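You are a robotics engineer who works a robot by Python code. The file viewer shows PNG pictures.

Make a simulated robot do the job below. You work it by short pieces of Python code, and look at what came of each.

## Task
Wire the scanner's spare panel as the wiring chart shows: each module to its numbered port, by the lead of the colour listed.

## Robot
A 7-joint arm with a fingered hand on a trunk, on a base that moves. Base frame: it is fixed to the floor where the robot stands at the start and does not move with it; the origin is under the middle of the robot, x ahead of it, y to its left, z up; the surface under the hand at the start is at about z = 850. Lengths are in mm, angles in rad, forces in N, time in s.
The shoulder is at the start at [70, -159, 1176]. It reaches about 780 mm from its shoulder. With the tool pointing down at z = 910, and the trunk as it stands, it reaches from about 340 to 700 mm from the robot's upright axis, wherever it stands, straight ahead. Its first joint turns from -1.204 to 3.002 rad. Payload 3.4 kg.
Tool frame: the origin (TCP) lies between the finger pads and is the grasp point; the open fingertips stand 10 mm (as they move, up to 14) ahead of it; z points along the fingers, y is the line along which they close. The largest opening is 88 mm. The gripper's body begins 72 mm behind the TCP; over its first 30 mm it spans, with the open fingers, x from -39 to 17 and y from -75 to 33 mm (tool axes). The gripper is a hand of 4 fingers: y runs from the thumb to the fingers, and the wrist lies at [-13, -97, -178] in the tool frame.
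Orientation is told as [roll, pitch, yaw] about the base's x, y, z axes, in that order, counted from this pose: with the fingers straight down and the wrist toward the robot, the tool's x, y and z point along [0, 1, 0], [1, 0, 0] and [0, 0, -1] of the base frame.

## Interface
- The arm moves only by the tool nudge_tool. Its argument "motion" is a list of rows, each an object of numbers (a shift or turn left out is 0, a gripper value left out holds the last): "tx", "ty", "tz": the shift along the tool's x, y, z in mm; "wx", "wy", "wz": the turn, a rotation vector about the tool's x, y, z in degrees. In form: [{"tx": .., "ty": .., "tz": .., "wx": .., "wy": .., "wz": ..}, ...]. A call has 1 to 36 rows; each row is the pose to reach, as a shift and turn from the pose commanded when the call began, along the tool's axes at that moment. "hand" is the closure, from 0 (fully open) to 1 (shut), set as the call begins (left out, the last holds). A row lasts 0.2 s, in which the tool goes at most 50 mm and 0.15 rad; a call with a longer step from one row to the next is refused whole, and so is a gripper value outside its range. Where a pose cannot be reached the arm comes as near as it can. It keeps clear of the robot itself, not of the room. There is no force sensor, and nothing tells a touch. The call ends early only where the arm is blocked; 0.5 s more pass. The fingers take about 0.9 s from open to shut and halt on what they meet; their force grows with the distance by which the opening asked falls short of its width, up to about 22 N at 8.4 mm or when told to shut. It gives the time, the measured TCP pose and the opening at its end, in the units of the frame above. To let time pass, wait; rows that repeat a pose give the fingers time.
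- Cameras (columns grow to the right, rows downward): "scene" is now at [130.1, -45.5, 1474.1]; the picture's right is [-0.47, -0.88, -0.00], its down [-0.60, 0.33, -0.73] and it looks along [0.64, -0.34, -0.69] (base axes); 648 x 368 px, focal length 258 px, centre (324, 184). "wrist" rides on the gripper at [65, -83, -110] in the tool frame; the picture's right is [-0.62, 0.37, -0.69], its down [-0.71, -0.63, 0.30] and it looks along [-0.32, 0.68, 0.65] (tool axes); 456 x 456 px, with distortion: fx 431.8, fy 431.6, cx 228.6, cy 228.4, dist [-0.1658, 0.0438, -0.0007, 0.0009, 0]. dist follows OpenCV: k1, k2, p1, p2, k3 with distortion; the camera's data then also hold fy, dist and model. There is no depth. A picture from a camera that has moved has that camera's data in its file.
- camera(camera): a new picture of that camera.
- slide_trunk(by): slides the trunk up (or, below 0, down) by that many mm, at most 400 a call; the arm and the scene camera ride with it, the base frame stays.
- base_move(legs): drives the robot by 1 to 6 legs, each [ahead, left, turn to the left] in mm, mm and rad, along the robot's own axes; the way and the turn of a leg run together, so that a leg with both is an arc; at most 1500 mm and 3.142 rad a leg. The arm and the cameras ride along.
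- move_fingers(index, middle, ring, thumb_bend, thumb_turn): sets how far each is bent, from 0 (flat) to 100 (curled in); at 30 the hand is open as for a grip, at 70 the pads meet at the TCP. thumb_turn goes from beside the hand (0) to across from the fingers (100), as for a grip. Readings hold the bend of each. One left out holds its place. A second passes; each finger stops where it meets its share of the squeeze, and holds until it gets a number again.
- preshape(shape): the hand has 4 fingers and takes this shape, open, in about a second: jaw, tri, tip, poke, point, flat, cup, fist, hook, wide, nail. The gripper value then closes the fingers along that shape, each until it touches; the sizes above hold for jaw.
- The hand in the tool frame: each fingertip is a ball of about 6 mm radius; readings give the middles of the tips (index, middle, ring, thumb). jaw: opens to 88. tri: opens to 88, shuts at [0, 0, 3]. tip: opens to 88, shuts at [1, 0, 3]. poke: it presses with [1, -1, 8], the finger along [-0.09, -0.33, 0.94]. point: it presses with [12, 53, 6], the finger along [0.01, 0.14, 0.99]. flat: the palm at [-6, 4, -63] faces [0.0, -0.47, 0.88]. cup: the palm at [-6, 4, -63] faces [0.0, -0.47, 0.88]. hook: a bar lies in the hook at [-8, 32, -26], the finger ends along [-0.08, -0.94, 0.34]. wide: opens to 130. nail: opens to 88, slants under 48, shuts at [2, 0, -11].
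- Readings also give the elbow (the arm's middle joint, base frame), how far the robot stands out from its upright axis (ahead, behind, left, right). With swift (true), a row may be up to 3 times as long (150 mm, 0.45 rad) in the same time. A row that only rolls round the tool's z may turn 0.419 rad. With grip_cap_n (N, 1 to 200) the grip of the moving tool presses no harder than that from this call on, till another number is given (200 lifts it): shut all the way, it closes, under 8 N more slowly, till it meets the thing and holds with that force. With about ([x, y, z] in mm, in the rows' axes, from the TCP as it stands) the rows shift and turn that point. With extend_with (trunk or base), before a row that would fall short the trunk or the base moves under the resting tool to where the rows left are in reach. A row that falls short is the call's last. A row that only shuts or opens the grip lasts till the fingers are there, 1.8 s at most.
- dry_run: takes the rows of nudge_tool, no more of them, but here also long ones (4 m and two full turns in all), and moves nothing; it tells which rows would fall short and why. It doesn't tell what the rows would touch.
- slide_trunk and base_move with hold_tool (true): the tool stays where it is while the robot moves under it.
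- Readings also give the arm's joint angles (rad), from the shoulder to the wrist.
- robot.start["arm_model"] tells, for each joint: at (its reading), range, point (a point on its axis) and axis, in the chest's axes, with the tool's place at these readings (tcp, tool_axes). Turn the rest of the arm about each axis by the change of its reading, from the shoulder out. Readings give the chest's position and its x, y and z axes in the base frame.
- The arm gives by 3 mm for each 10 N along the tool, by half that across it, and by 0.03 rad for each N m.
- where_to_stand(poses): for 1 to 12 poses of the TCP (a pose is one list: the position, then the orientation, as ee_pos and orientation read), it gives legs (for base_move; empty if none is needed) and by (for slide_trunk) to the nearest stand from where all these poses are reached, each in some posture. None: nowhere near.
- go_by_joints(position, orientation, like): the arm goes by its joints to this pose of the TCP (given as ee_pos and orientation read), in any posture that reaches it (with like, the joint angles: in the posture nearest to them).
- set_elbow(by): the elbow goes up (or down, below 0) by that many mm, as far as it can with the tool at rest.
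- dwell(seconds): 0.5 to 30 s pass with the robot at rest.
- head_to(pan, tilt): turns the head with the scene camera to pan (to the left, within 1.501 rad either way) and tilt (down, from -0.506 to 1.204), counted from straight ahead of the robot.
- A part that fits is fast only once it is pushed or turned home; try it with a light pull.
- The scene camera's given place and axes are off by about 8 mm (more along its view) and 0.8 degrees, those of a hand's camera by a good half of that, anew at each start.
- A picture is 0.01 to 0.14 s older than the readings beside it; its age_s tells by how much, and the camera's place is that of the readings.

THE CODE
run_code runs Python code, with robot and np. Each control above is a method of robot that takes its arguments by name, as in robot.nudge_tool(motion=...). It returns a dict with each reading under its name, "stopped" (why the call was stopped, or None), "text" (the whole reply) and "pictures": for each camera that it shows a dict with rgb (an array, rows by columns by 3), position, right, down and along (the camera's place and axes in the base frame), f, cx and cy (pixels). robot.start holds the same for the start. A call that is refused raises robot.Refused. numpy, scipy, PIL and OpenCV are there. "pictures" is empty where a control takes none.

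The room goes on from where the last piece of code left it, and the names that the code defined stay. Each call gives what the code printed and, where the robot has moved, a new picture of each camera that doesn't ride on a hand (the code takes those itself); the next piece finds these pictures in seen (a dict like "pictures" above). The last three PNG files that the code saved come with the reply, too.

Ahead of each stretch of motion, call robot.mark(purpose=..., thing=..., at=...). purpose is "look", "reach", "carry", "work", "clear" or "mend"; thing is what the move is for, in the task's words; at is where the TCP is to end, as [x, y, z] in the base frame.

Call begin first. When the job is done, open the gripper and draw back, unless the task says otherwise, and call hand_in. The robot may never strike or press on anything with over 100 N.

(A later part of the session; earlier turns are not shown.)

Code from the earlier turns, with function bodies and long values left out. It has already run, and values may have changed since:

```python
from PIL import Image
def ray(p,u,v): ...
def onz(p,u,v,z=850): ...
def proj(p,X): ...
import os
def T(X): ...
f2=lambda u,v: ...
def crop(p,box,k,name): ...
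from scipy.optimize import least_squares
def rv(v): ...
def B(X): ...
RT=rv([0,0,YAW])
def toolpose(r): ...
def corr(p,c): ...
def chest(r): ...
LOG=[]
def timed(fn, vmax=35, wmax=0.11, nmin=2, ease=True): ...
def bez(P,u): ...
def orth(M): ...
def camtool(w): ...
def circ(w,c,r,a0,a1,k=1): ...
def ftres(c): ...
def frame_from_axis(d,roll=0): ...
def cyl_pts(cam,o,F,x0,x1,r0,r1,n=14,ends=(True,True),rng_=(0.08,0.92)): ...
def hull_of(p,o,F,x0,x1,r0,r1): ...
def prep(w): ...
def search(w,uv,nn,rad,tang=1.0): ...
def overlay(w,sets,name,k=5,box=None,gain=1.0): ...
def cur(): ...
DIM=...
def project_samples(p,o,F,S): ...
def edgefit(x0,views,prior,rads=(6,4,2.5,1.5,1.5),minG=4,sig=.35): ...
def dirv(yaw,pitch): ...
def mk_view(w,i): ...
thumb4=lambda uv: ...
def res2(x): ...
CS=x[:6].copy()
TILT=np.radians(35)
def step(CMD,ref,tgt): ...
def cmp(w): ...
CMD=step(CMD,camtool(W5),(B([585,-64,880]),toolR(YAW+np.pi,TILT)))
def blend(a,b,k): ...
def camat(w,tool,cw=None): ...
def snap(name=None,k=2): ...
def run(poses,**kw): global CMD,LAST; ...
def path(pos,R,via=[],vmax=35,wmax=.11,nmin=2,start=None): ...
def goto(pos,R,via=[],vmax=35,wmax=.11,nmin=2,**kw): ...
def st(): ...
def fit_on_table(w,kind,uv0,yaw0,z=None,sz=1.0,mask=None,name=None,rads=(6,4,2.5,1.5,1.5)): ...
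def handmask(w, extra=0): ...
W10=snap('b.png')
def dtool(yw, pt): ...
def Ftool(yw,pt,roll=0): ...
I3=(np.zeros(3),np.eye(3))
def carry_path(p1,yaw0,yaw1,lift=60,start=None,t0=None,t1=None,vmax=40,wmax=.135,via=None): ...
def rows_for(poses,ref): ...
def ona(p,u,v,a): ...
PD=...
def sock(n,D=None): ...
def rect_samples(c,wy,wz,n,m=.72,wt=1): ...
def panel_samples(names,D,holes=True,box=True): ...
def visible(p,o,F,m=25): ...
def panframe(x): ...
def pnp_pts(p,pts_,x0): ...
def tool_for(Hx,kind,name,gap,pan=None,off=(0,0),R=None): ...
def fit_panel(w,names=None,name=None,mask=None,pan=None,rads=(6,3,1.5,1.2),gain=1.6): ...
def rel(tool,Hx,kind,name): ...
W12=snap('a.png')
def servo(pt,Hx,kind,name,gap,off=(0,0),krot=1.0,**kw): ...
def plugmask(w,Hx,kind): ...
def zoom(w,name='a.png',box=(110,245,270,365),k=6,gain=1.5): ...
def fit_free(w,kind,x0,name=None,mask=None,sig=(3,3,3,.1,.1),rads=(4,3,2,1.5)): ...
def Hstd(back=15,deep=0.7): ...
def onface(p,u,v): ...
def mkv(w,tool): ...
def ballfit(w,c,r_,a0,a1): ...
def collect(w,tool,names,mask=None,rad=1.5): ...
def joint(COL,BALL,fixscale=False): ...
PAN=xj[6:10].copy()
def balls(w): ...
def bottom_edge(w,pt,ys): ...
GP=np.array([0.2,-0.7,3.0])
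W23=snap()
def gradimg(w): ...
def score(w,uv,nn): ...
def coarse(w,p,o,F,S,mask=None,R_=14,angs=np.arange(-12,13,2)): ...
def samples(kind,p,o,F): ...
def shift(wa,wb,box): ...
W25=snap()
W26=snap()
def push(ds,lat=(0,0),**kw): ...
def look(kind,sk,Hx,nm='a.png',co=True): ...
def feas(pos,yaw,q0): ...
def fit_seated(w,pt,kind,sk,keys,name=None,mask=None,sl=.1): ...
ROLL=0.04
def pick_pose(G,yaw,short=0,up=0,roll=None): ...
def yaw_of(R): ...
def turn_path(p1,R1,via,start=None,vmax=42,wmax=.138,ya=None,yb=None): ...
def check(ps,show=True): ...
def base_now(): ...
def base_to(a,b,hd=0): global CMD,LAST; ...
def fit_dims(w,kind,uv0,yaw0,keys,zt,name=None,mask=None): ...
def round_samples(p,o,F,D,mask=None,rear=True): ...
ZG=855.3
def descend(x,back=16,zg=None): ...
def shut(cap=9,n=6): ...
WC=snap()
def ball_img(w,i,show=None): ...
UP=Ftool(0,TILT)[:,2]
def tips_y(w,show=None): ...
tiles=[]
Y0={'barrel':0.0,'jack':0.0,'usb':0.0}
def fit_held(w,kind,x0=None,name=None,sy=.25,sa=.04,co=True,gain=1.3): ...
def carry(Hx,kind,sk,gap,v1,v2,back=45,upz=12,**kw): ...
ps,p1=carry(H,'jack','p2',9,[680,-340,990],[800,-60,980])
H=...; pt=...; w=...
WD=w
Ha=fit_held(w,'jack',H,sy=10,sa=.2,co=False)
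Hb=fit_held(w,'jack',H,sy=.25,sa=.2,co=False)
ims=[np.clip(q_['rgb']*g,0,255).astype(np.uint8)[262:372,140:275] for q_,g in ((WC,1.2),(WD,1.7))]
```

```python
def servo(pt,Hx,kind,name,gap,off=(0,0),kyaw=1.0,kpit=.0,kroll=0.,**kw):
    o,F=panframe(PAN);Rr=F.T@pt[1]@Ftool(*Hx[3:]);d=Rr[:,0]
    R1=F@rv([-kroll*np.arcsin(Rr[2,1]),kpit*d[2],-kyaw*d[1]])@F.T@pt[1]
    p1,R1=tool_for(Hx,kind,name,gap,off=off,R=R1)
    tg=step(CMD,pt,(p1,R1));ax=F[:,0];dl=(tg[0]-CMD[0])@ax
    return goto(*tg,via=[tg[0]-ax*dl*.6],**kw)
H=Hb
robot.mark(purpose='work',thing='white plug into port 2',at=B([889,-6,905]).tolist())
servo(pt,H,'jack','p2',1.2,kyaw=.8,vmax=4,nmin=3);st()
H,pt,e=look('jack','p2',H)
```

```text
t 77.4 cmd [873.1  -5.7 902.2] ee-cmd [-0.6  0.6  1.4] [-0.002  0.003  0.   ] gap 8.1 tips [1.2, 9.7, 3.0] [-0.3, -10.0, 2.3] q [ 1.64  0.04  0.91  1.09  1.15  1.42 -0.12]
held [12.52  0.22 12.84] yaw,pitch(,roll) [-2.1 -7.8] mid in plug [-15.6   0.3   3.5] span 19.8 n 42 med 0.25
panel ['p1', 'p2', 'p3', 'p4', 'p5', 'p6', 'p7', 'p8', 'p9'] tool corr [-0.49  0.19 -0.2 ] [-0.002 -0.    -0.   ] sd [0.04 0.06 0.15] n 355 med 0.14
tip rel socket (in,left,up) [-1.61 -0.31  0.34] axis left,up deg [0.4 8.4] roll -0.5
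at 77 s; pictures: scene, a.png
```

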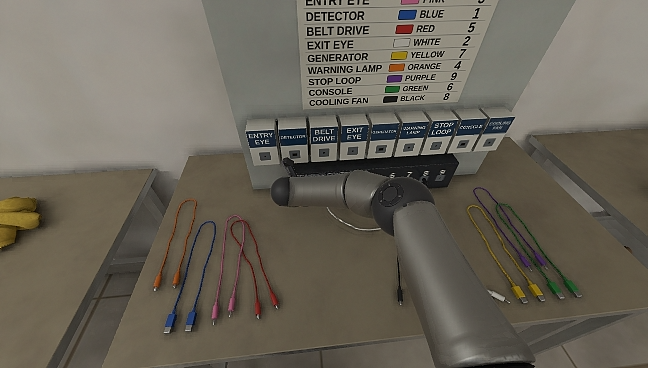

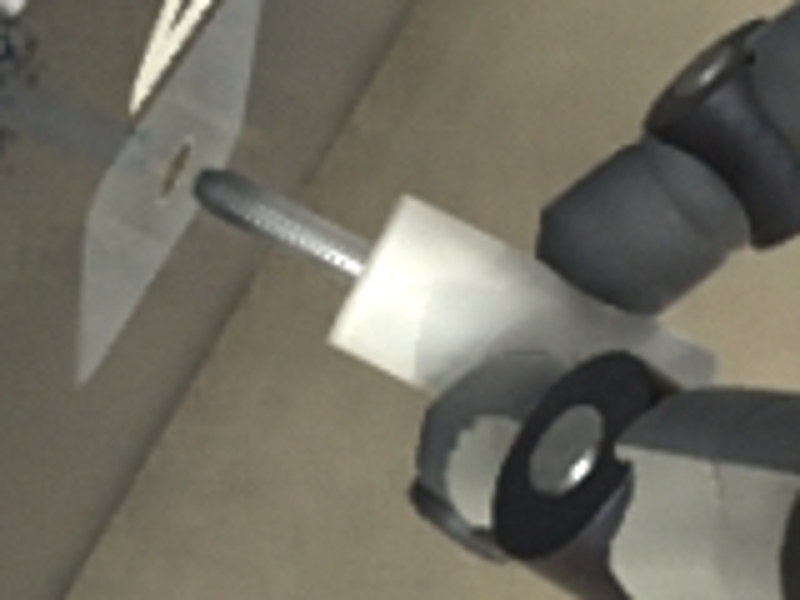

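```python
def moves(L,**kw):
    Fp=panframe(PAN)[1];c0=CMD[0].copy();return run([(c0+Fp@np.array(v,float),CMD[1]) for v in L],**kw)
moves([(1,.3,-.2),(2.6,.3,-.1),(4.0,.3,.3),(4.7,.3,1.8),(5.5,.3,3.4)],grip_cap_n=12);st()
H,pt,e=look('jack','p2',H)
```

```text
t 78.8 cmd [878.6  -5.4 905.6] ee-cmd [-2.3 -0.1 -0.8] [0.    0.003 0.   ] gap 6.3 tips [1.2, 9.7, 3.0] [0.1, -7.3, 2.7] q [ 1.64  0.04  0.92  1.06  1.16  1.42 -0.14]
held [11.88 -0.7  12.22] yaw,pitch(,roll) [ -5.3 -10.4] mid in plug [-14.9   0.2   3.9] span 19.1 n 37 med 0.35
panel ['p1', 'p2', 'p3', 'p4', 'p5', 'p6', 'p7', 'p8', 'p9'] tool corr [-0.89  0.91  0.09] [-0.002  0.001 -0.001] sd [0.05 0.1  0.22] n 342 med 0.17
tip rel socket (in,left,up) [1.82 2.1  3.86] axis left,up deg [ 3.5 10.8] roll -1.1
at 79 s; pictures: scene, a.png
```

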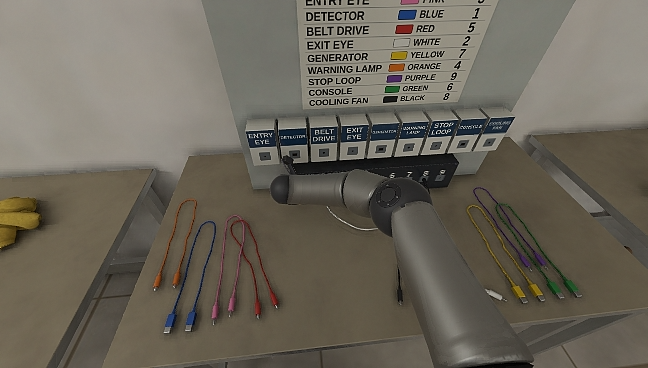

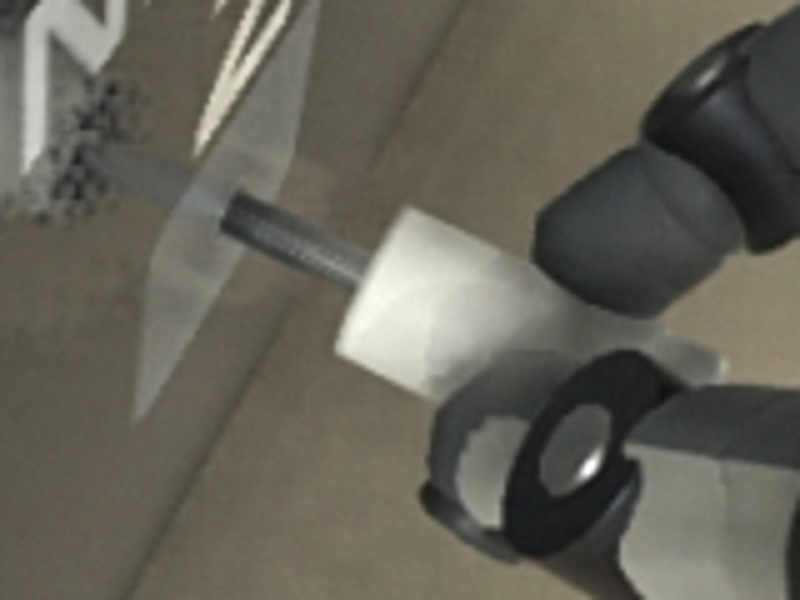

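```python
def fit_in(w,pt,kind,sk,Hx,name=None):
    p=camat(w,I3);sh_=[];a,b=tips_y(w,sh_);mid=(a+b)/2;mk=handmask(w,-1.0);o,F=panframe(PAN)
    hole=pt[1].T@(o+F@sock(sk)-pt[0]);Ft=pt[1].T@F
    F0=Ftool(*Hx[3:]);g0=F0.T@(mid-Hx[:3]);Hs=Hx.copy()
    best=None
    for h in (.5,2,3.5,5):
        g=mid-F0[:,2]*h;d=(hole-g)/np.linalg.norm(hole-g)
        for bk in np.arange(-3,3.1,.5):
            x=np.r_[g+d*(-g0[0]+bk),np.arcsin(d[1]),np.arctan2(d[2],d[0]),Hx[5:]];Fx=Ftool(*x[3:])
            if np.linalg.norm(x[:3]-g)>np.linalg.norm(hole-g)+.5:continue
            S=samples(kind,p,x[:3],Fx) if bk==-3 else S
            uv,nn=project_samples(p,x[:3],Fx,S);ok=np.array([q_[2] and q_[0][0]<=0 for q_ in S])&mk(uv);sc=score(w,uv[ok][None],nn[ok][None])[0]
            if best is None or sc>best[0]:best=(sc,x)
    xa=best[1]
    def fn(x):
        Fx=Ftool(*x[3:]);out=(Fx.T@(hole-x[:3]))[0];S=samples(kind,p,x[:3],Fx)
        return p,x[:3],Fx,[(a_,b_,c_ and a_[0]<max(out-1,1e-6),d_) for a_,b_,c_,d_ in S]
    def prior(x):
        Fx=Ftool(*x[3:]);e=Fx.T@(mid-x[:3]);hh=Fx.T@(hole-x[:3]);return np.r_[(e[0]+15)/5,(e[1]-Y0[kind])/.35,(e[2]-2)/3,hh[1:]/.25,(x[5:]-Hx[5:])/.1]
    x,sd,info=edgefit(xa,[(w,fn,mk)],prior,rads=(2.5,2,1.5,1.5))
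    Fx=Ftool(*x[3:]);hh=Fx.T@(hole-x[:3]);Rr=Ft.T@Fx;g=Fx.T@(mid-x[:3]);gm=Ft.T@(mid-hole)
    print('IN: out %.1f (depth %.1f) hole off'%(hh[0],DIM[kind]['lp']-hh[0]),hh[1:].round(2),'axis left,up',np.degrees(Rr[1:,0]).round(1),'roll',np.degrees(Rr[2,1]).round(1),'mid in plug',g.round(1),'mid vs hole axis',gm[1:].round(1),'span',round(a[1]-b[1],1),'n',info[0]['n'],'med',round(info[0]['med'],2))
    if name:overlay(w,[(info[0]['uv'],(255,0,0))]+[(s_[0],(0,255,0)) for s_ in sh_],name,5,gain=1.3)
    return x,hh[0],Rr[1:,0],g
H,out,axs,g=fit_in(LOG[-1],pt,'jack','p2',Hb,'a.png')
```

```text
IN: out 12.0 (depth 2.2) hole off [0.12 0.02] axis left,up [-1.3  2.3] roll -0.1 mid in plug [-15.4   0.    3.3] mid vs hole axis [0.5 2.2] span 19.1 n 35 med 0.25
at 79 s; pictures: a.png
```

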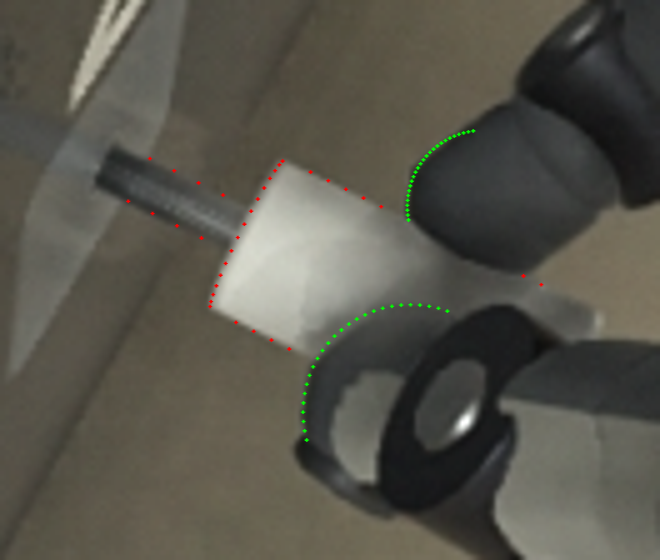

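```python
def look_in(kind,sk,Hx,nm='a.png'):
    w=snap();global PANC
    pt=fit_panel_near(w,sk,plugmask(w,Hx,kind))
    res=fit_in(w,pt,kind,sk,Hx)
    if nm:zoom(w,nm,k=5)
    return res+(pt,)
def fit_panel_near(w,sk,mask):
    # start from the last correction, try a few depths along the panel's normal
    o,F=panframe(PAN);names=visible(camat(w,w['tool']),o,F);S=panel_samples(names,PD,holes=False);best=None
    t0=blend(w['cmd'],toolpose(w['r']),.8);t0=(t0[0]+DOFF,w['tool'][1])
    for dx in np.arange(-2.5,2.6,.25):
        for dy in (-1.5,-.75,0,.75,1.5):
            tl=(t0[0]+F@[dx,dy*.83,-dy*.56],t0[1]);uv,nn=project_samples(camat(w,tl),o,F,S)
            if best is None:ok=mask(uv)&(uv.min(1)>4)&(uv.max(1)<451)
            sc=score(w,uv[ok][None],nn[ok][None])[0]
            if best is None or sc>best[0]:best=(sc,tl)
    keep=w['tool'];w['tool']=best[1];pt=fit_panel(w,names,mask=mask,rads=(1.8,1.5,1.2),minG=2.0,sp=1.2,quiet=True);w['tool']=keep
    print('hand vs cmd',(F.T@(pt[0]-w['cmd'][0])).round(1),'n',w['pn']);return pt
def fit_panel(w,names=None,name=None,mask=None,pan=None,rads=(6,3,1.5,1.2),gain=1.6,minG=4,sp=4,quiet=False):
    p0=camat(w,w['tool']);pan=PAN if pan is None else pan;o,F=panframe(pan)
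    names=names or visible(p0,o,F);S=panel_samples(names,PD)
    def camx(x):return camat(w,(w['tool'][0]+RT@x[:3],rv(RT@x[3:6])@w['tool'][1]))
    def fn(x):return camx(x),o,F,S
    x,sd,info=edgefit(np.zeros(6),[(w,fn,mask)],lambda x:x/np.array([sp,sp,sp,.003,.003,.003]),rads=rads,minG=minG)
    if name:overlay(w,[(info[0]['uv'],(255,0,0))],name,3,gain=gain)
    w['ptool']=(w['tool'][0]+RT@x[:3],rv(RT@x[3:6])@w['tool'][1]);w['pn']=(info[0]['n'],round(info[0]['med'],2))
    if not quiet:print('panel',names[0],names[-1],'tool corr',x[:3].round(2),x[3:].round(4),'sd',sd[:3].round(2),'n,med',w['pn'])
    return w['ptool']
DOFF=np.zeros(3)
moves([(.5,-.3,1.0),(2,-.2,1.1),(3.5,-.1,1.1),(5,0,1.1)],grip_cap_n=18);st()
H,out,axs,g,pt=look_in('jack','p2',H)
```

```text
t 80.2 cmd [883.6  -5.4 906.7] ee-cmd [-1.7  1.3  0.1] [0.    0.003 0.   ] gap 0.2 tips [1.1, 2.5, 4.1] [-1.2, -2.8, 2.7] q [ 1.63  0.02  0.92  1.01  1.16  1.41 -0.17]
hand vs cmd [-0.5  1.3  0.4] n (353, 0.19)
IN: out 2.6 (depth 11.6) hole off [-0.2   0.04] axis left,up [-4.6  6.8] roll 0.2 mid in plug [-18.    0.1   6.4] mid vs hole axis [2.  3.9] span 8.1 n 15 med 0.22
at 81 s; pictures: scene, a.png
```

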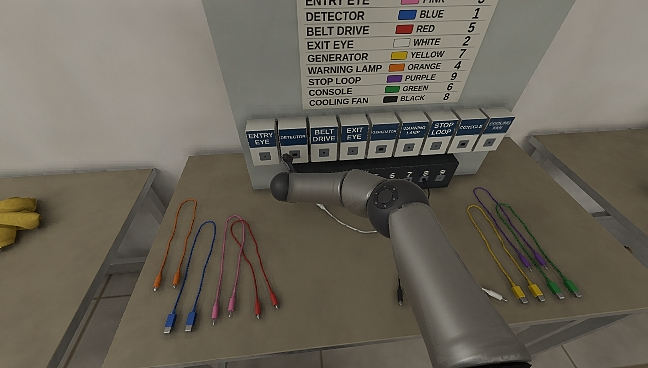

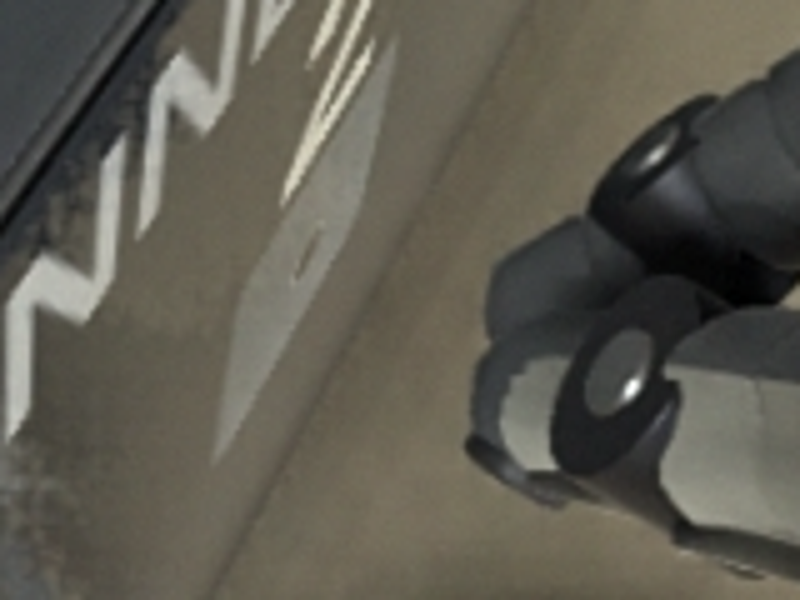

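```python
def scene(name=None,box=(0,0,648,368),k=3):
    p=robot.camera(camera='scene')['pictures']['scene']
    if name:crop(p,box,k,name)
    return corr(p,CS)
pc=scene('a.png',(290,170,400,250),10)
w=snap('b.png')
for uv in [(317,204),(326,210),(488,291),(501,298)]:print(T(onz(pc,*uv,854)).round(1))
```

```text
[872.3  17.9 854. ]
[845.6  -7.7 854. ]
[ 558.8 -370.   854. ]
[ 540.  -391.7  854. ]
at 81 s; pictures: a.png, b.png
```

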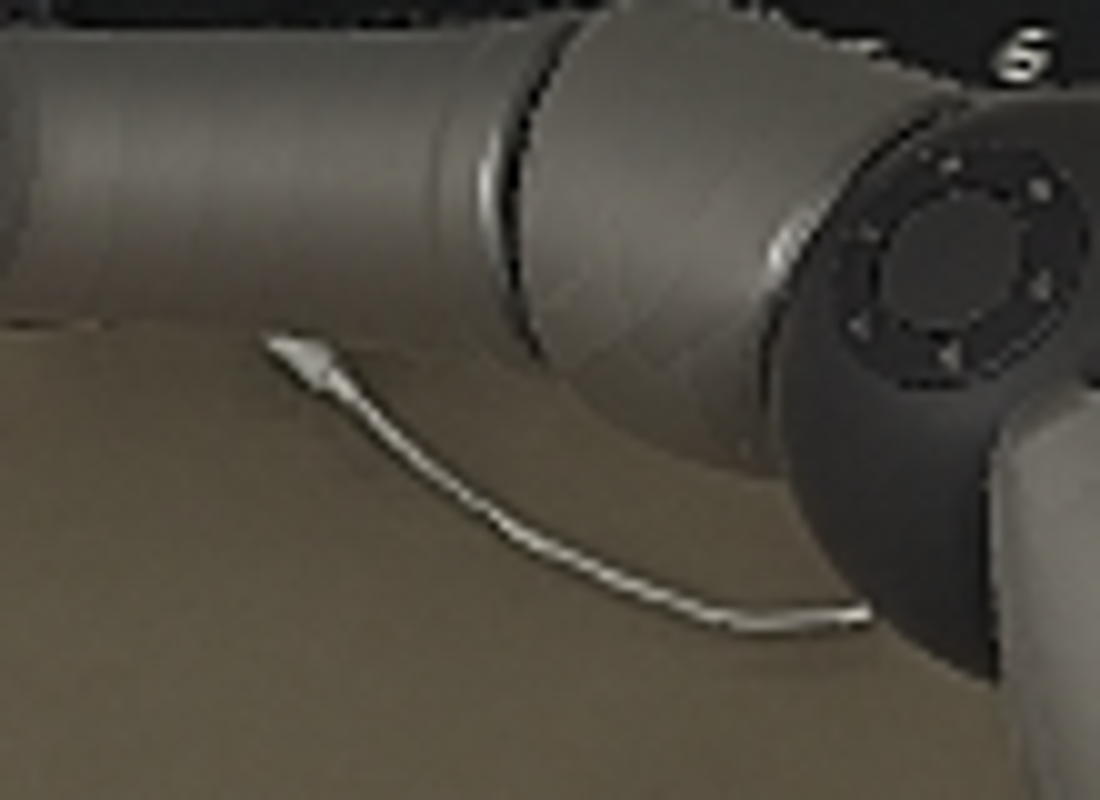

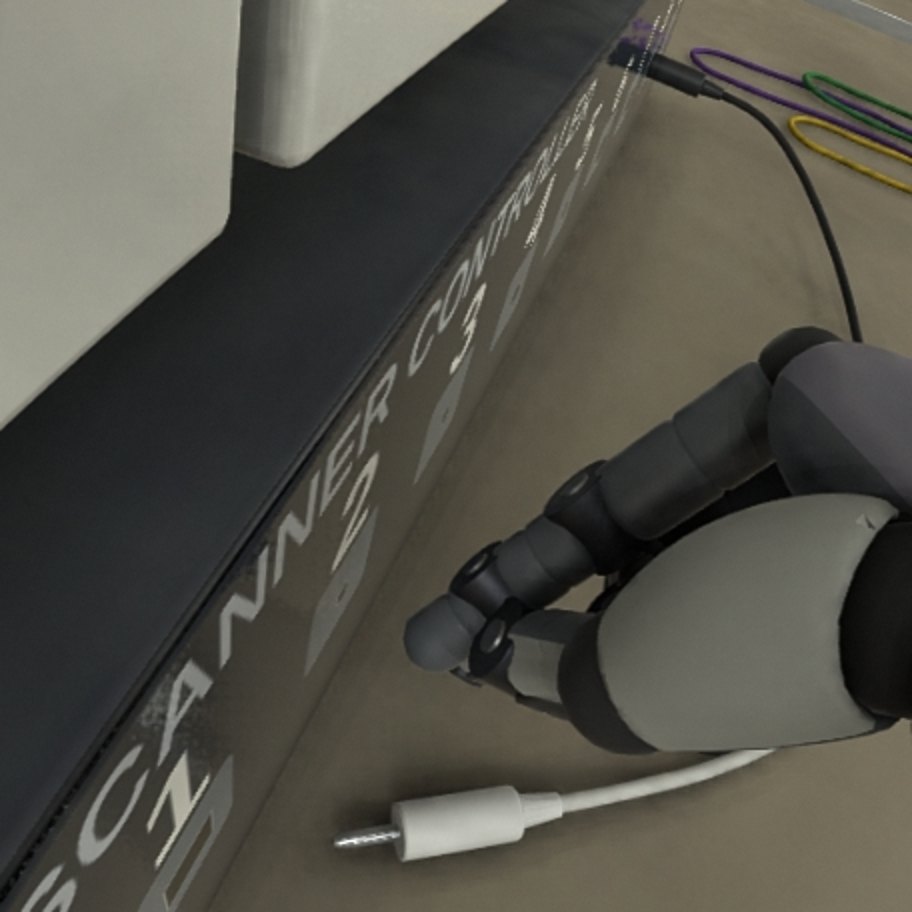

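```python
ZPK={'jack':856.8,'barrel':856.5}
x=fit_on_table(w,'jack',f2(402,830),.6,z=856.8,sz=1.5,name='a.png',rads=(7,5,4,2.5,1.5,1.5))
G=x[:3]-dirv(x[3],0)*16;G[2]=ZG;ROLL=0.05
p1,R1=pick_pose(G,x[3]);p0,_=pick_pose(G,x[3],up=24)
ps=path(p0,R1,via=[CMD[0]+B([-25,5,0])],vmax=20,wmax=.13)
print(T(p1));check(ps+[(p1,R1)])
robot.mark(purpose='mend',thing='white lead, first plug',at=p1.tolist())
run(ps,hand=0.62);st()
w=snap('b.png');x=fit_on_table(w,'jack',proj(camat(w,w['tool']),B(x[:3]))[0],x[3],z=856.8,sz=1.5,mask=handmask(w))
```

```text
plug [877.965  13.363 854.543   0.595   0.005] n 71 med 0.12
[863.616   2.656 857.605]
8 rows; every row is in reach | model end q [ 1.69  0.29  0.79  1.44  0.77  0.93 -0.23] margin 0.47
t 83.2 cmd [863.6   2.7 881.6] ee-cmd [-2.   0.7 -0. ] [-0.001 -0.002  0.001] gap 33.4 tips [0.2, 23.0, 3.0] [0.1, -22.9, 2.5] q [ 1.72  0.32  0.82  1.49  0.79  0.96 -0.26]
plug [878.993  14.669 857.504   0.579  -0.004] n 49 med 0.25
at 83 s; pictures: scene, a.png, b.png
```

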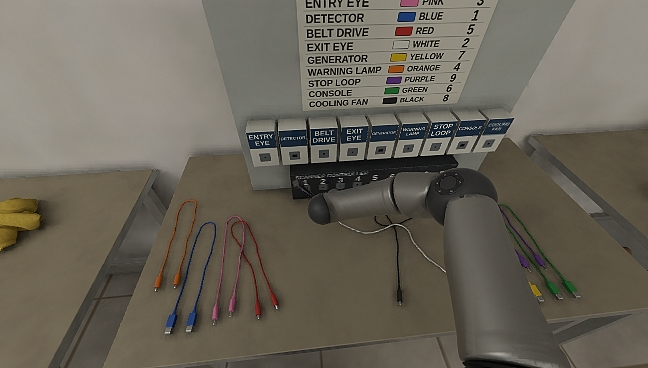

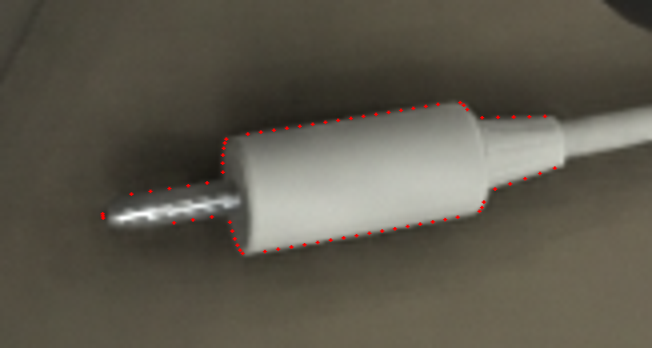

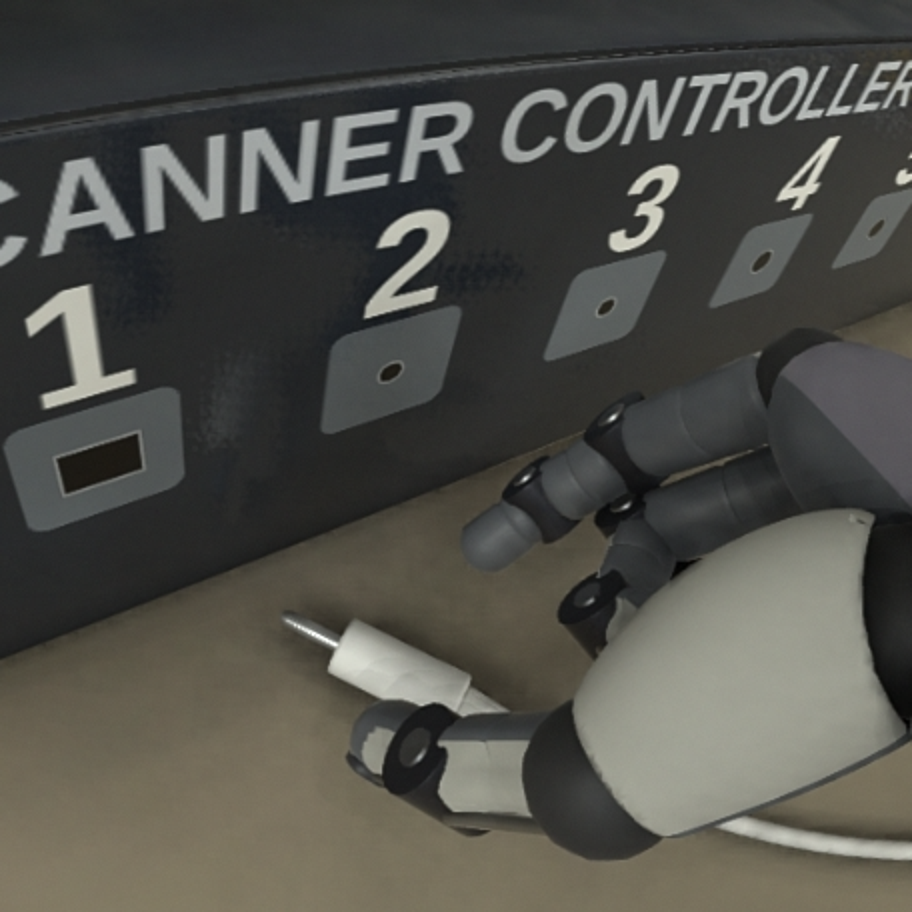

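```python
def descend(x,back=16,zg=None,roll=None):
    G=x[:3]-dirv(x[3],0)*back;G[2]=ZG if zg is None else zg;p1,R1=pick_pose(G,x[3],roll=roll)
    dz=CMD[0][2]-p1[2];goto(p1,R1,via=[p1+[0,0,min(22,dz*.6)]],vmax=17,wmax=.1);st()
descend(x,zg=854.8)
shut(cap=200,n=5);w=snap();H=fit_held(w,'jack',name='a.png');WE=w
```

```text
t 84.5 cmd [864.5   4.2 857.1] ee-cmd [-0.7 -0.8  3.3] [-0.002 -0.005  0.   ] gap 32.2 tips [0.4, 21.5, 3.2] [0.1, -22.9, 2.5] q [ 1.67  0.28  0.81  1.42  0.77  0.96 -0.23]
t 87.0 cmd [864.5   4.2 857.1] ee-cmd [-1.5 -1.4  2.8] [ 0.001 -0.005  0.001] gap 5.0 tips [0.6, 7.7, 3.3] [-0.3, -8.6, 1.6] q [ 1.67  0.28  0.81  1.42  0.77  0.96 -0.23]
held [11.93 -1.58 13.05] yaw,pitch(,roll) [-1.  3.] mid in plug [-15.2   0.1   1. ] span 16.8 n 42 med 0.13
at 87 s; pictures: scene, a.png
```

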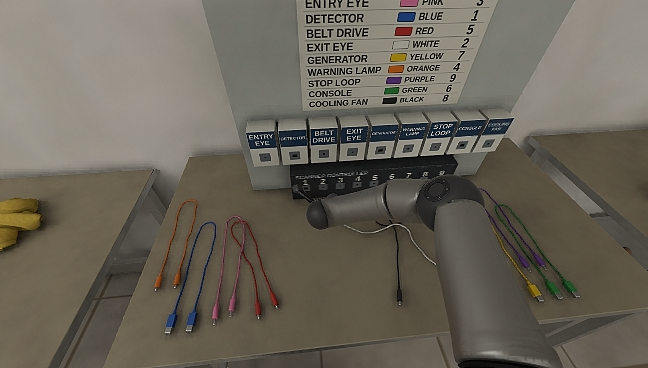

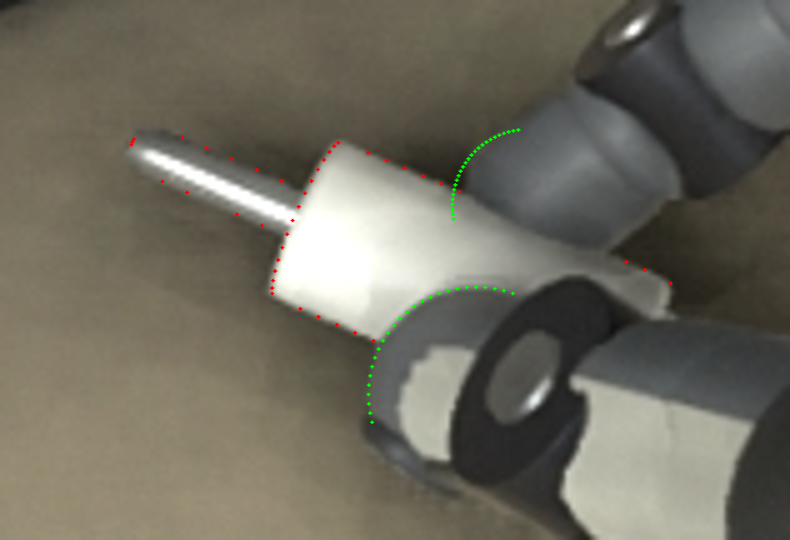

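```python
robot.mark(purpose='carry',thing='white lead, first plug to port 2',at=B([889,-6,905]).tolist())
Hm=H.copy();Hm[4]=TILT+np.radians(1.5)
p1,R1=tool_for(Hm,'jack','p2',6)
goto(p1,R1,via=[CMD[0]+B([-8,0,45]),p1-panframe(PAN)[1][:,0]*18],vmax=18,wmax=.12);st()
w=snap();H=fit_held(w,'jack',H,name='a.png');pt=fit_panel(w,mask=plugmask(w,H,'jack'));e=rel(pt,H,'jack','p2')
```

```text
t 89.8 cmd [868.1  -6.9 904.5] ee-cmd [ 0.  -0.3  0.5] [0.004 0.004 0.   ] gap 6.1 tips [0.6, 7.7, 3.3] [0.2, -10.0, 2.0] q [ 1.64  0.08  0.92  1.14  1.11  1.43 -0.09]
held [11.13 -2.4  13.92] yaw,pitch(,roll) [-3.9  0.1] mid in plug [-15.5   0.    2.9] span 19.2 n 43 med 0.24
panel p1 p9 tool corr [ 0.12  0.67 -0.03] [0.001 0.001 0.001] sd [0.04 0.05 0.13] n,med (358, 0.1)
tip rel socket (in,left,up) [-6.03  2.1  -0.74] axis left,up deg [2.9 1.2] roll 0.0
at 90 s; pictures: scene, a.png
```

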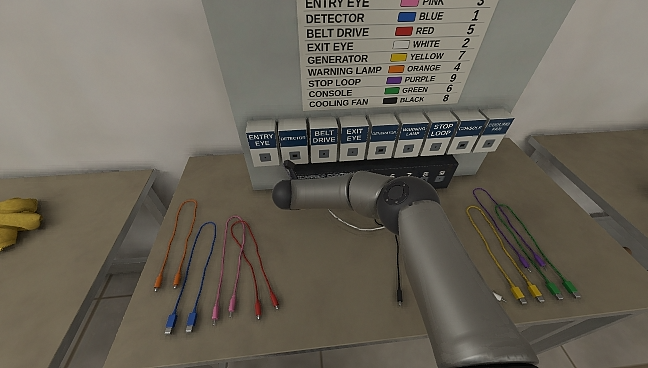

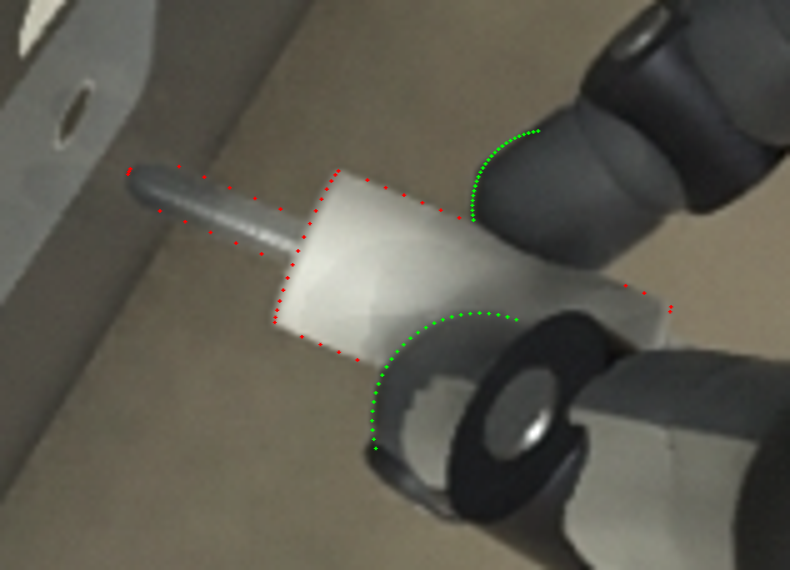

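```python
Hs_=fit_held(w,'jack',H,sy=10,co=False);rel(pt,Hs_,'jack','p2')
H=fit_held(w,'jack',H,sy=.5,co=False)
robot.mark(purpose='work',thing='white plug into port 2',at=B([889,-6,905]).tolist())
servo(pt,H,'jack','p2',1.0,kyaw=.8,vmax=3,nmin=3);st()
H,pt,e=look('jack','p2',H);Hs_=fit_held(LOG[-1],'jack',H,sy=10,co=False);rel(pt,Hs_,'jack','p2')
```

```text
held [10.43 -1.24 15.79] yaw,pitch(,roll) [-5.5 -1.8] mid in plug [-15.7   1.7   5.4] span 19.2 n 42 med 0.12
tip rel socket (in,left,up) [-5.55  1.35 -2.2 ] axis left,up deg [4.6 3.1] roll -0.2
held [10.94 -2.   14.65] yaw,pitch(,roll) [-5.  -1.3] mid in plug [-15.6   0.8   4. ] span 19.2 n 42 med 0.15
t 90.9 cmd [872.8  -7.1 905.6] ee-cmd [-0.4  0.   1. ] [-0.003 -0.002  0.004] gap 6.2 tips [0.6, 7.7, 3.3] [0.2, -10.0, 2.0] q [ 1.62  0.04  0.93  1.06  1.13  1.46 -0.1 ]
held [11.06 -1.99 14.43] yaw,pitch(,roll) [-3.3  0.1] mid in plug [-15.6   0.2   3.4] span 19.1 n 42 med 0.13
panel p1 p9 tool corr [ 0.05 -0.02 -0.19] [-0.004 -0.002  0.001] sd [0.05 0.1  0.2 ] n,med (345, 0.1)
tip rel socket (in,left,up) [-1.23 -0.98  0.08] axis left,up deg [-0.8  1.5] roll -0.4
held [10.42 -1.01 15.93] yaw,pitch(,roll) [-3.9 -0.5] mid in plug [-15.8   1.4   5.2] span 19.1 n 43 med 0.12
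tip rel socket (in,left,up) [-0.93 -1.85 -1.33] axis left,up deg [-0.2  2.2] roll -0.5
at 91 s; pictures: scene, a.png
```

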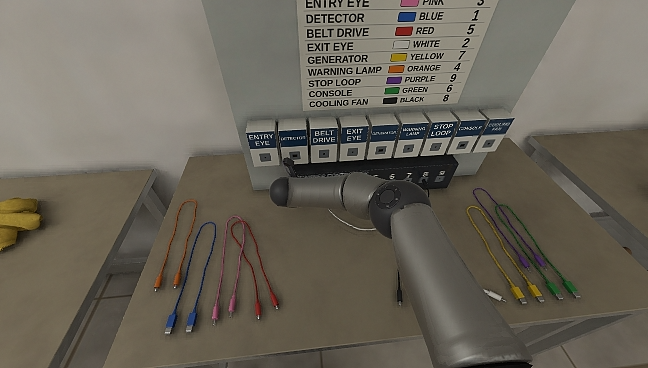

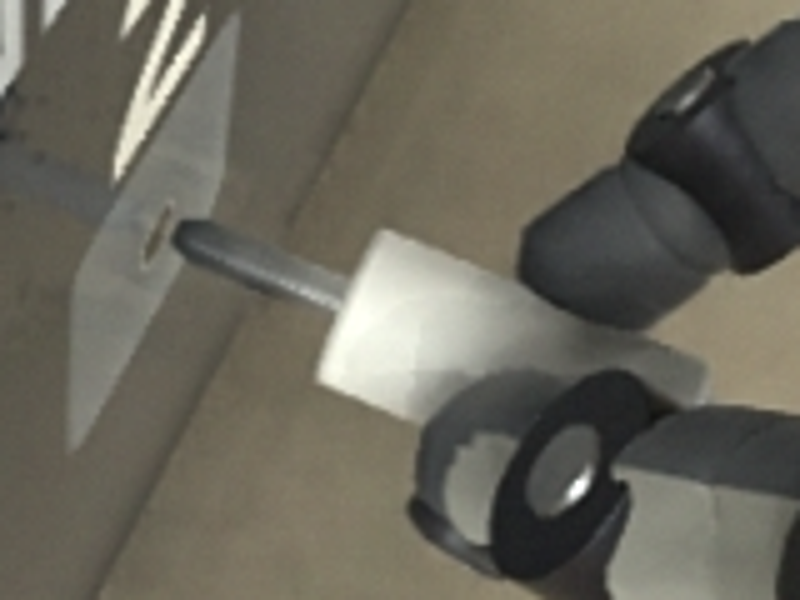

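```python
moves([(0,1.1,.4),(1.6,1.1,.4),(3.3,1.1,.5),(5,1.1,.8)]);st()
H,out,axs,g,pt=look_in('jack','p2',H)
```

```text
t 92.1 cmd [877.8  -6.  906.4] ee-cmd [-1.8  0.3 -0.7] [-0.003 -0.002  0.004] gap 6.2 tips [0.6, 7.7, 3.3] [0.2, -10.0, 2.0] q [ 1.61  0.02  0.93  1.02  1.14  1.45 -0.12]
hand vs cmd [-0.8 -0.1  0.2] n (337, 0.17)
IN: out 11.6 (depth 2.6) hole off [0.16 0.03] axis left,up [-2.4 -1.7] roll -0.2 mid in plug [-15.2  -0.2   2.7] mid vs hole axis [0.7 3.5] span 18.8 n 39 med 0.19
at 92 s; pictures: scene, a.png
```

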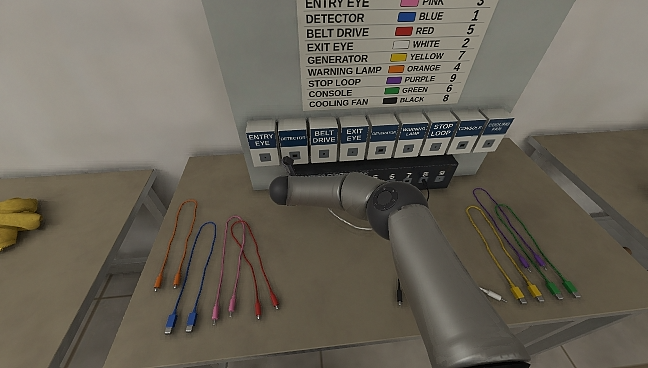

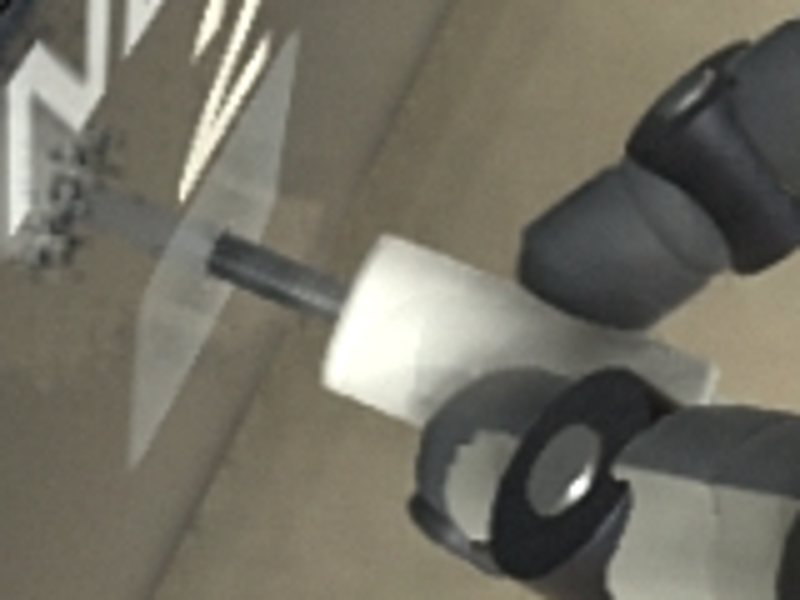

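```python
moves([(1,-.6,-.7),(2.5,-.6,-.7),(4,-.6,-.7)]);st()
H,out,axs,g,pt=look_in('jack','p2',H)
```

```text
t 93.4 cmd [881.8  -6.6 905.7] ee-cmd [-0.1 -0.1  2.1] [-0.005 -0.001  0.004] gap 6.0 tips [2.3, 1.9, 0.4] [1.6, -4.6, 0.7] q [ 1.61  0.01  0.93  0.99  1.14  1.44 -0.13]
hand vs cmd [-1.   0.1  2. ] n (336, 0.18)
IN: out 9.4 (depth 4.8) hole off [ 0.13 -0.06] axis left,up [1.8 1. ] roll -0.4 mid in plug [-13.3  -0.1   5. ] mid vs hole axis [-1.   4.7] span 7.5 n 12 med 0.31
at 94 s; pictures: scene, a.png
```

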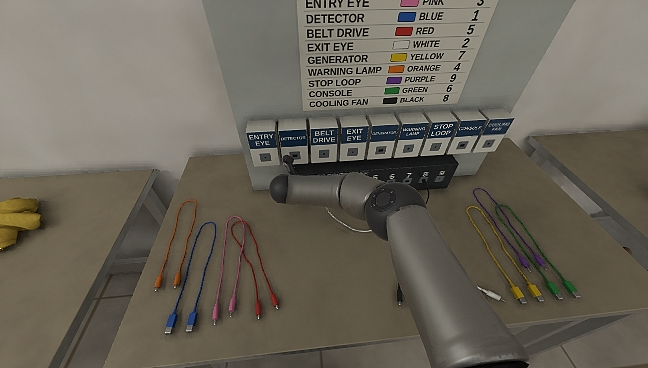

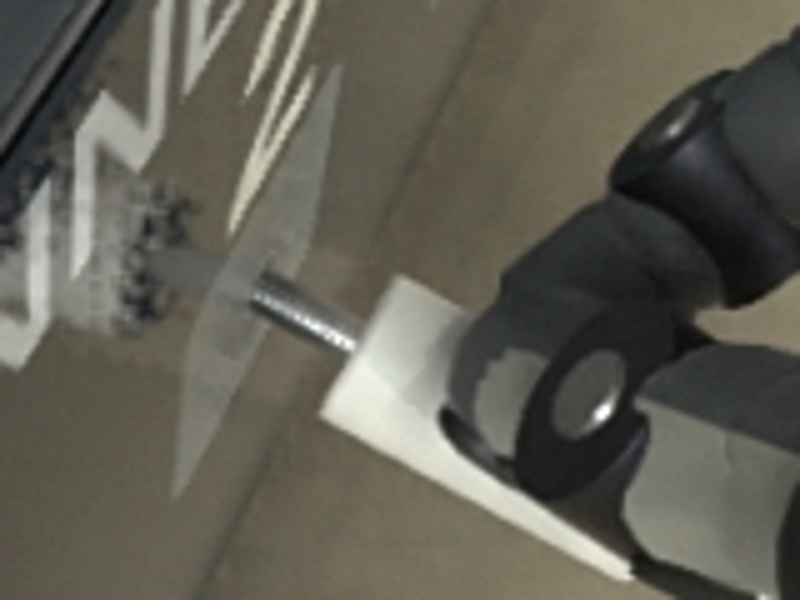

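```python
robot.mark(purpose='mend',thing='white plug in port 2',at=B([879,-6.5,902]).tolist())
run([CMD],hand=0.70);st()
w=snap();zoom(w,'a.png',box=(110,245,290,395),k=5)
pt=fit_panel_near(w,'p2',plugmask(w,H,'jack'))
def fit_socketed(w,pt,kind,sk,out0,name=None,up0=0,left0=0,roll0=0):
    # plug held by the socket alone; returns pose in panel axes
    p=camat(w,pt);o,F=panframe(PAN);hole=o+F@sock(sk);mk=handmask(w,-.5);best=None
    def pose(x):
        Fq=F@frame_from_axis(dirv(x[1],x[2]),x[5] if len(x)>5 else 0);return hole+F@[0,x[3],x[4]]-Fq[:,0]*x[0],Fq
    ex=[roll0] if kind=='usb' else []
    for l in np.radians(np.arange(-12,13,3))+left0:
        for u in np.radians(np.arange(-12,19,3))+up0:
            S=None
            for ot in np.arange(max(0,out0-4),out0+4.1,.5):
                x=np.r_[ot,l,u,0,0,ex];oo,Fq=pose(x)
                if S is None:S=[q_ for q_ in samples(kind,p,oo,Fq) if q_[2] and q_[0][0]<=0]
                uv,nn=project_samples(p,oo,Fq,S);ok=mk(uv);sc=score(w,uv[ok][None],nn[ok][None])[0]
                if best is None or sc>best[0]:best=(sc,x)
    def fn(x):
        oo,Fq=pose(x);return p,oo,Fq,[(a_,b_,c_ and a_[0]<max(x[0]-1,1e-6),d_) for a_,b_,c_,d_ in samples(kind,p,oo,Fq)]
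    x,sd,info=edgefit(best[1],[(w,fn,mk)],lambda x:np.r_[x[3:5]/.25,x[1:3]/.2,x[5:]/.1],rads=(3,2,1.5,1.5))
    print('socketed out %.1f'%x[0],'axis left,up',np.degrees(x[1:3]).round(1),'sd',np.degrees(sd[1:3]).round(1),'off',x[3:].round(2),info[0]['n'],round(info[0]['med'],2))
    if name:overlay(w,[(info[0]['uv'],(255,0,0))],name,5,gain=1.3)
    return x,pose(x)
xs,(po,pF)=fit_socketed(w,pt,'jack','p2',9.5,'b.png')
a,b=tips_y(w);print(a,b,'mid in plug',pF.T@(pt[0]+pt[1]@GP-po))
```

```text
t 94.7 cmd [881.8  -6.6 905.7] ee-cmd [-0.9  1.3 -0.3] [-0.003 -0.002  0.002] gap 25.3 tips [-0.9, 18.7, 3.9] [-1.0, -21.5, 2.6] q [ 1.6   0.01  0.93  0.99  1.14  1.44 -0.14]
hand vs cmd [-0.2  0.3  0.2] n (341, 0.17)
socketed out 8.7 axis left,up [-1.   4.7] sd [0.5 0.6] off [ 0.13 -0.12] 61 0.13
[ 0.189 19.321  3.242] [  0.127 -22.055   1.949] mid in plug [-13.134  -0.628   4.424]
at 95 s; pictures: scene, a.png, b.png
```

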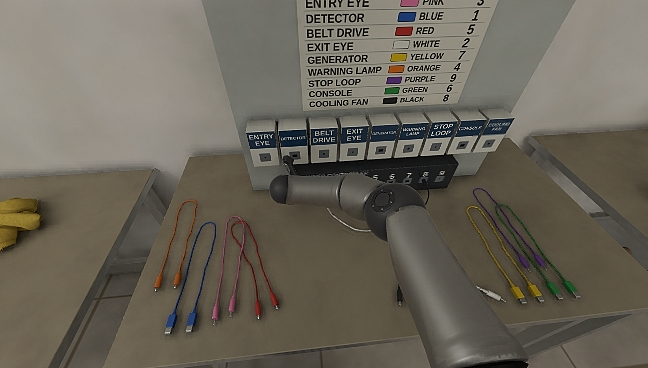

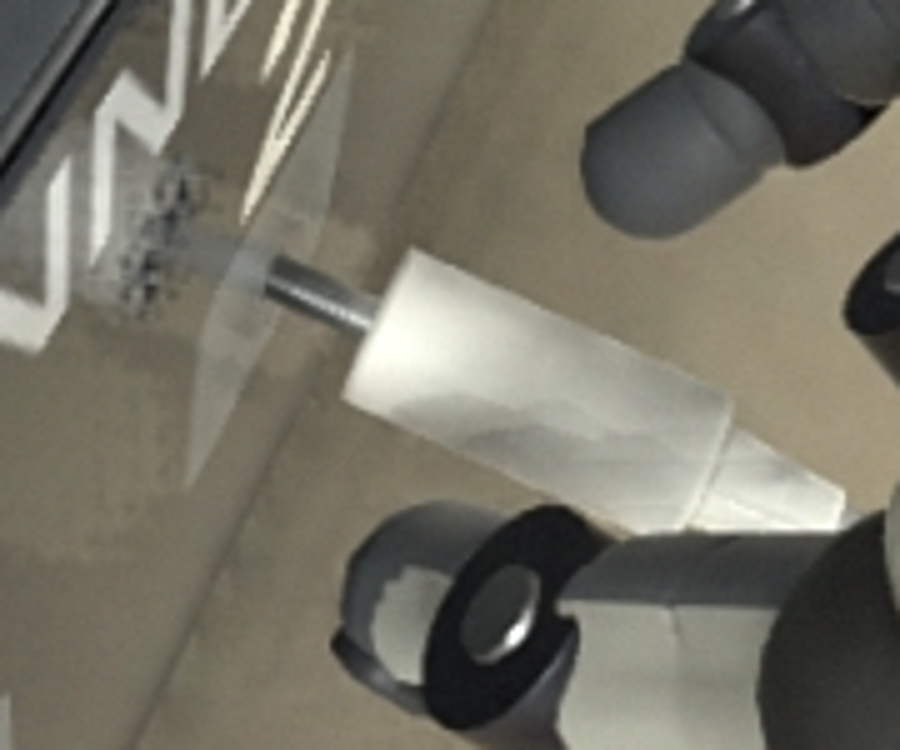

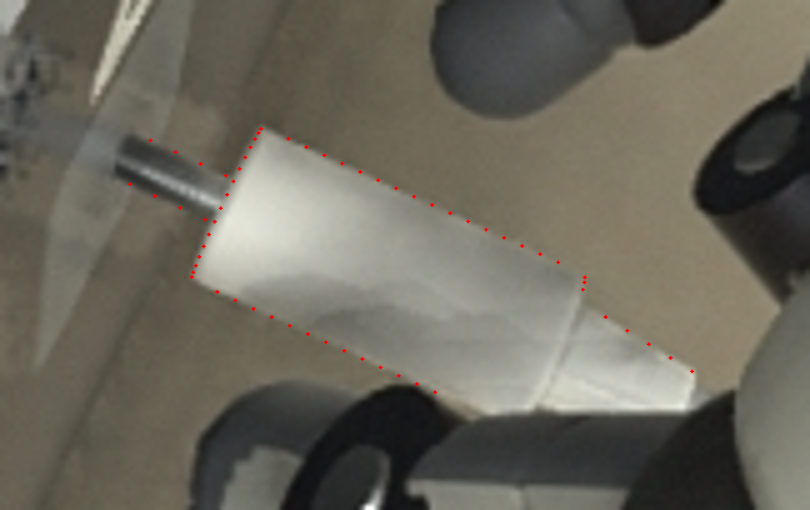

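```python
def regrip_pose(pt,po,pF,back=17,h=0):
    want=po+pF@[-back,0,h];return want-(pt[0]+pt[1]@GP)
dv=regrip_pose(pt,po,pF,17,-.6);print(T(dv))
goto(CMD[0]+dv,CMD[1],vmax=4,nmin=2);st()
w=snap();pt=fit_panel_near(w,'p2',plugmask(w,Hstd(17,0),'jack'))
xs,(po,pF)=fit_socketed(w,pt,'jack','p2',8.7)
a,b=tips_y(w);print('mid in plug',pF.T@(pt[0]+pt[1]@((a+b)/2)-po))
```

```text
[-3.428  0.689 -5.325]
t 95.8 cmd [878.3  -5.9 900.4] ee-cmd [ 0.7  1.1 -0.3] [-0.003 -0.002  0.002] gap 25.1 tips [-0.9, 18.7, 3.9] [-0.5, -20.2, 2.9] q [ 1.6   0.01  0.93  1.    1.13  1.44 -0.12]
hand vs cmd [0.1 0.7 0.8] n (335, 0.16)
socketed out 8.8 axis left,up [ 3.2 11.5] sd [0.6 1. ] off [0.21 0.08] 68 0.19
mid in plug [-16.459   2.593   3.12 ]
at 96 s; pictures: scene
```

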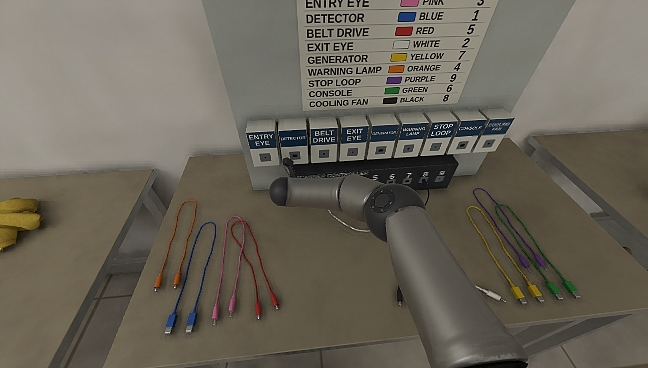

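```python
wA,wB=LOG[-2],LOG[-1];o,F=panframe(PAN);hole=o+F@sock('p2')
def mkv(w):
    p=camat(w,w['ptool'])
    def fn(x):
        D=dict(DIM['jack']);D.update(rb=x[5],lb=x[6],rs0=x[7],rs1=x[8])
        Fq=F@frame_from_axis(dirv(x[1],x[2]));oo=hole+F@[0,x[3],x[4]]-Fq[:,0]*x[0]
        return p,oo,Fq,[(a_,b_,c_ and a_[0]<7,d_) for a_,b_,c_,d_ in round_samples(p,oo,Fq,D)]
    return fn
for l,u in [(-1,4.7),(3.2,11.5),(-4,0)]:
    x0=np.r_[8.75,np.radians([l,u]),0,0,6.09,25.7,4.28,2.75]
    x,sd,info=edgefit(x0,[(wA,mkv(wA),handmask(wA,-.5)),(wB,mkv(wB),handmask(wB,-.5))],lambda x:(x-x0)/np.array([3,.3,.3,.2,.2,.3,1,.5,.5]),rads=(2.5,2,1.5,1.5))
    print(x[0].round(2),np.degrees(x[1:3]).round(1),np.degrees(sd[1:3]).round(1),x[3:].round(2),[(i['n'],round(i['med'],2)) for i in info])
overlay(wB,[(info[1]['uv'],(255,0,0))],'a.png',8,gain=1.3)
```

```text
8.72 [-1.   4.8] [0.5 0.8] [ 0.13 -0.14  6.04 25.74  4.16  2.82] [(59, 0.13), (68, 0.13)]
8.74 [ 2.7 10.3] [0.6 0.9] [ 0.2  -0.09  6.12 26.01  4.3   2.91] [(53, 0.14), (65, 0.23)]
8.74 [-1.1  4.5] [0.5 0.8] [ 0.14 -0.15  6.04 25.71  4.15  2.83] [(59, 0.12), (68, 0.13)]
at 96 s; pictures: a.png
```

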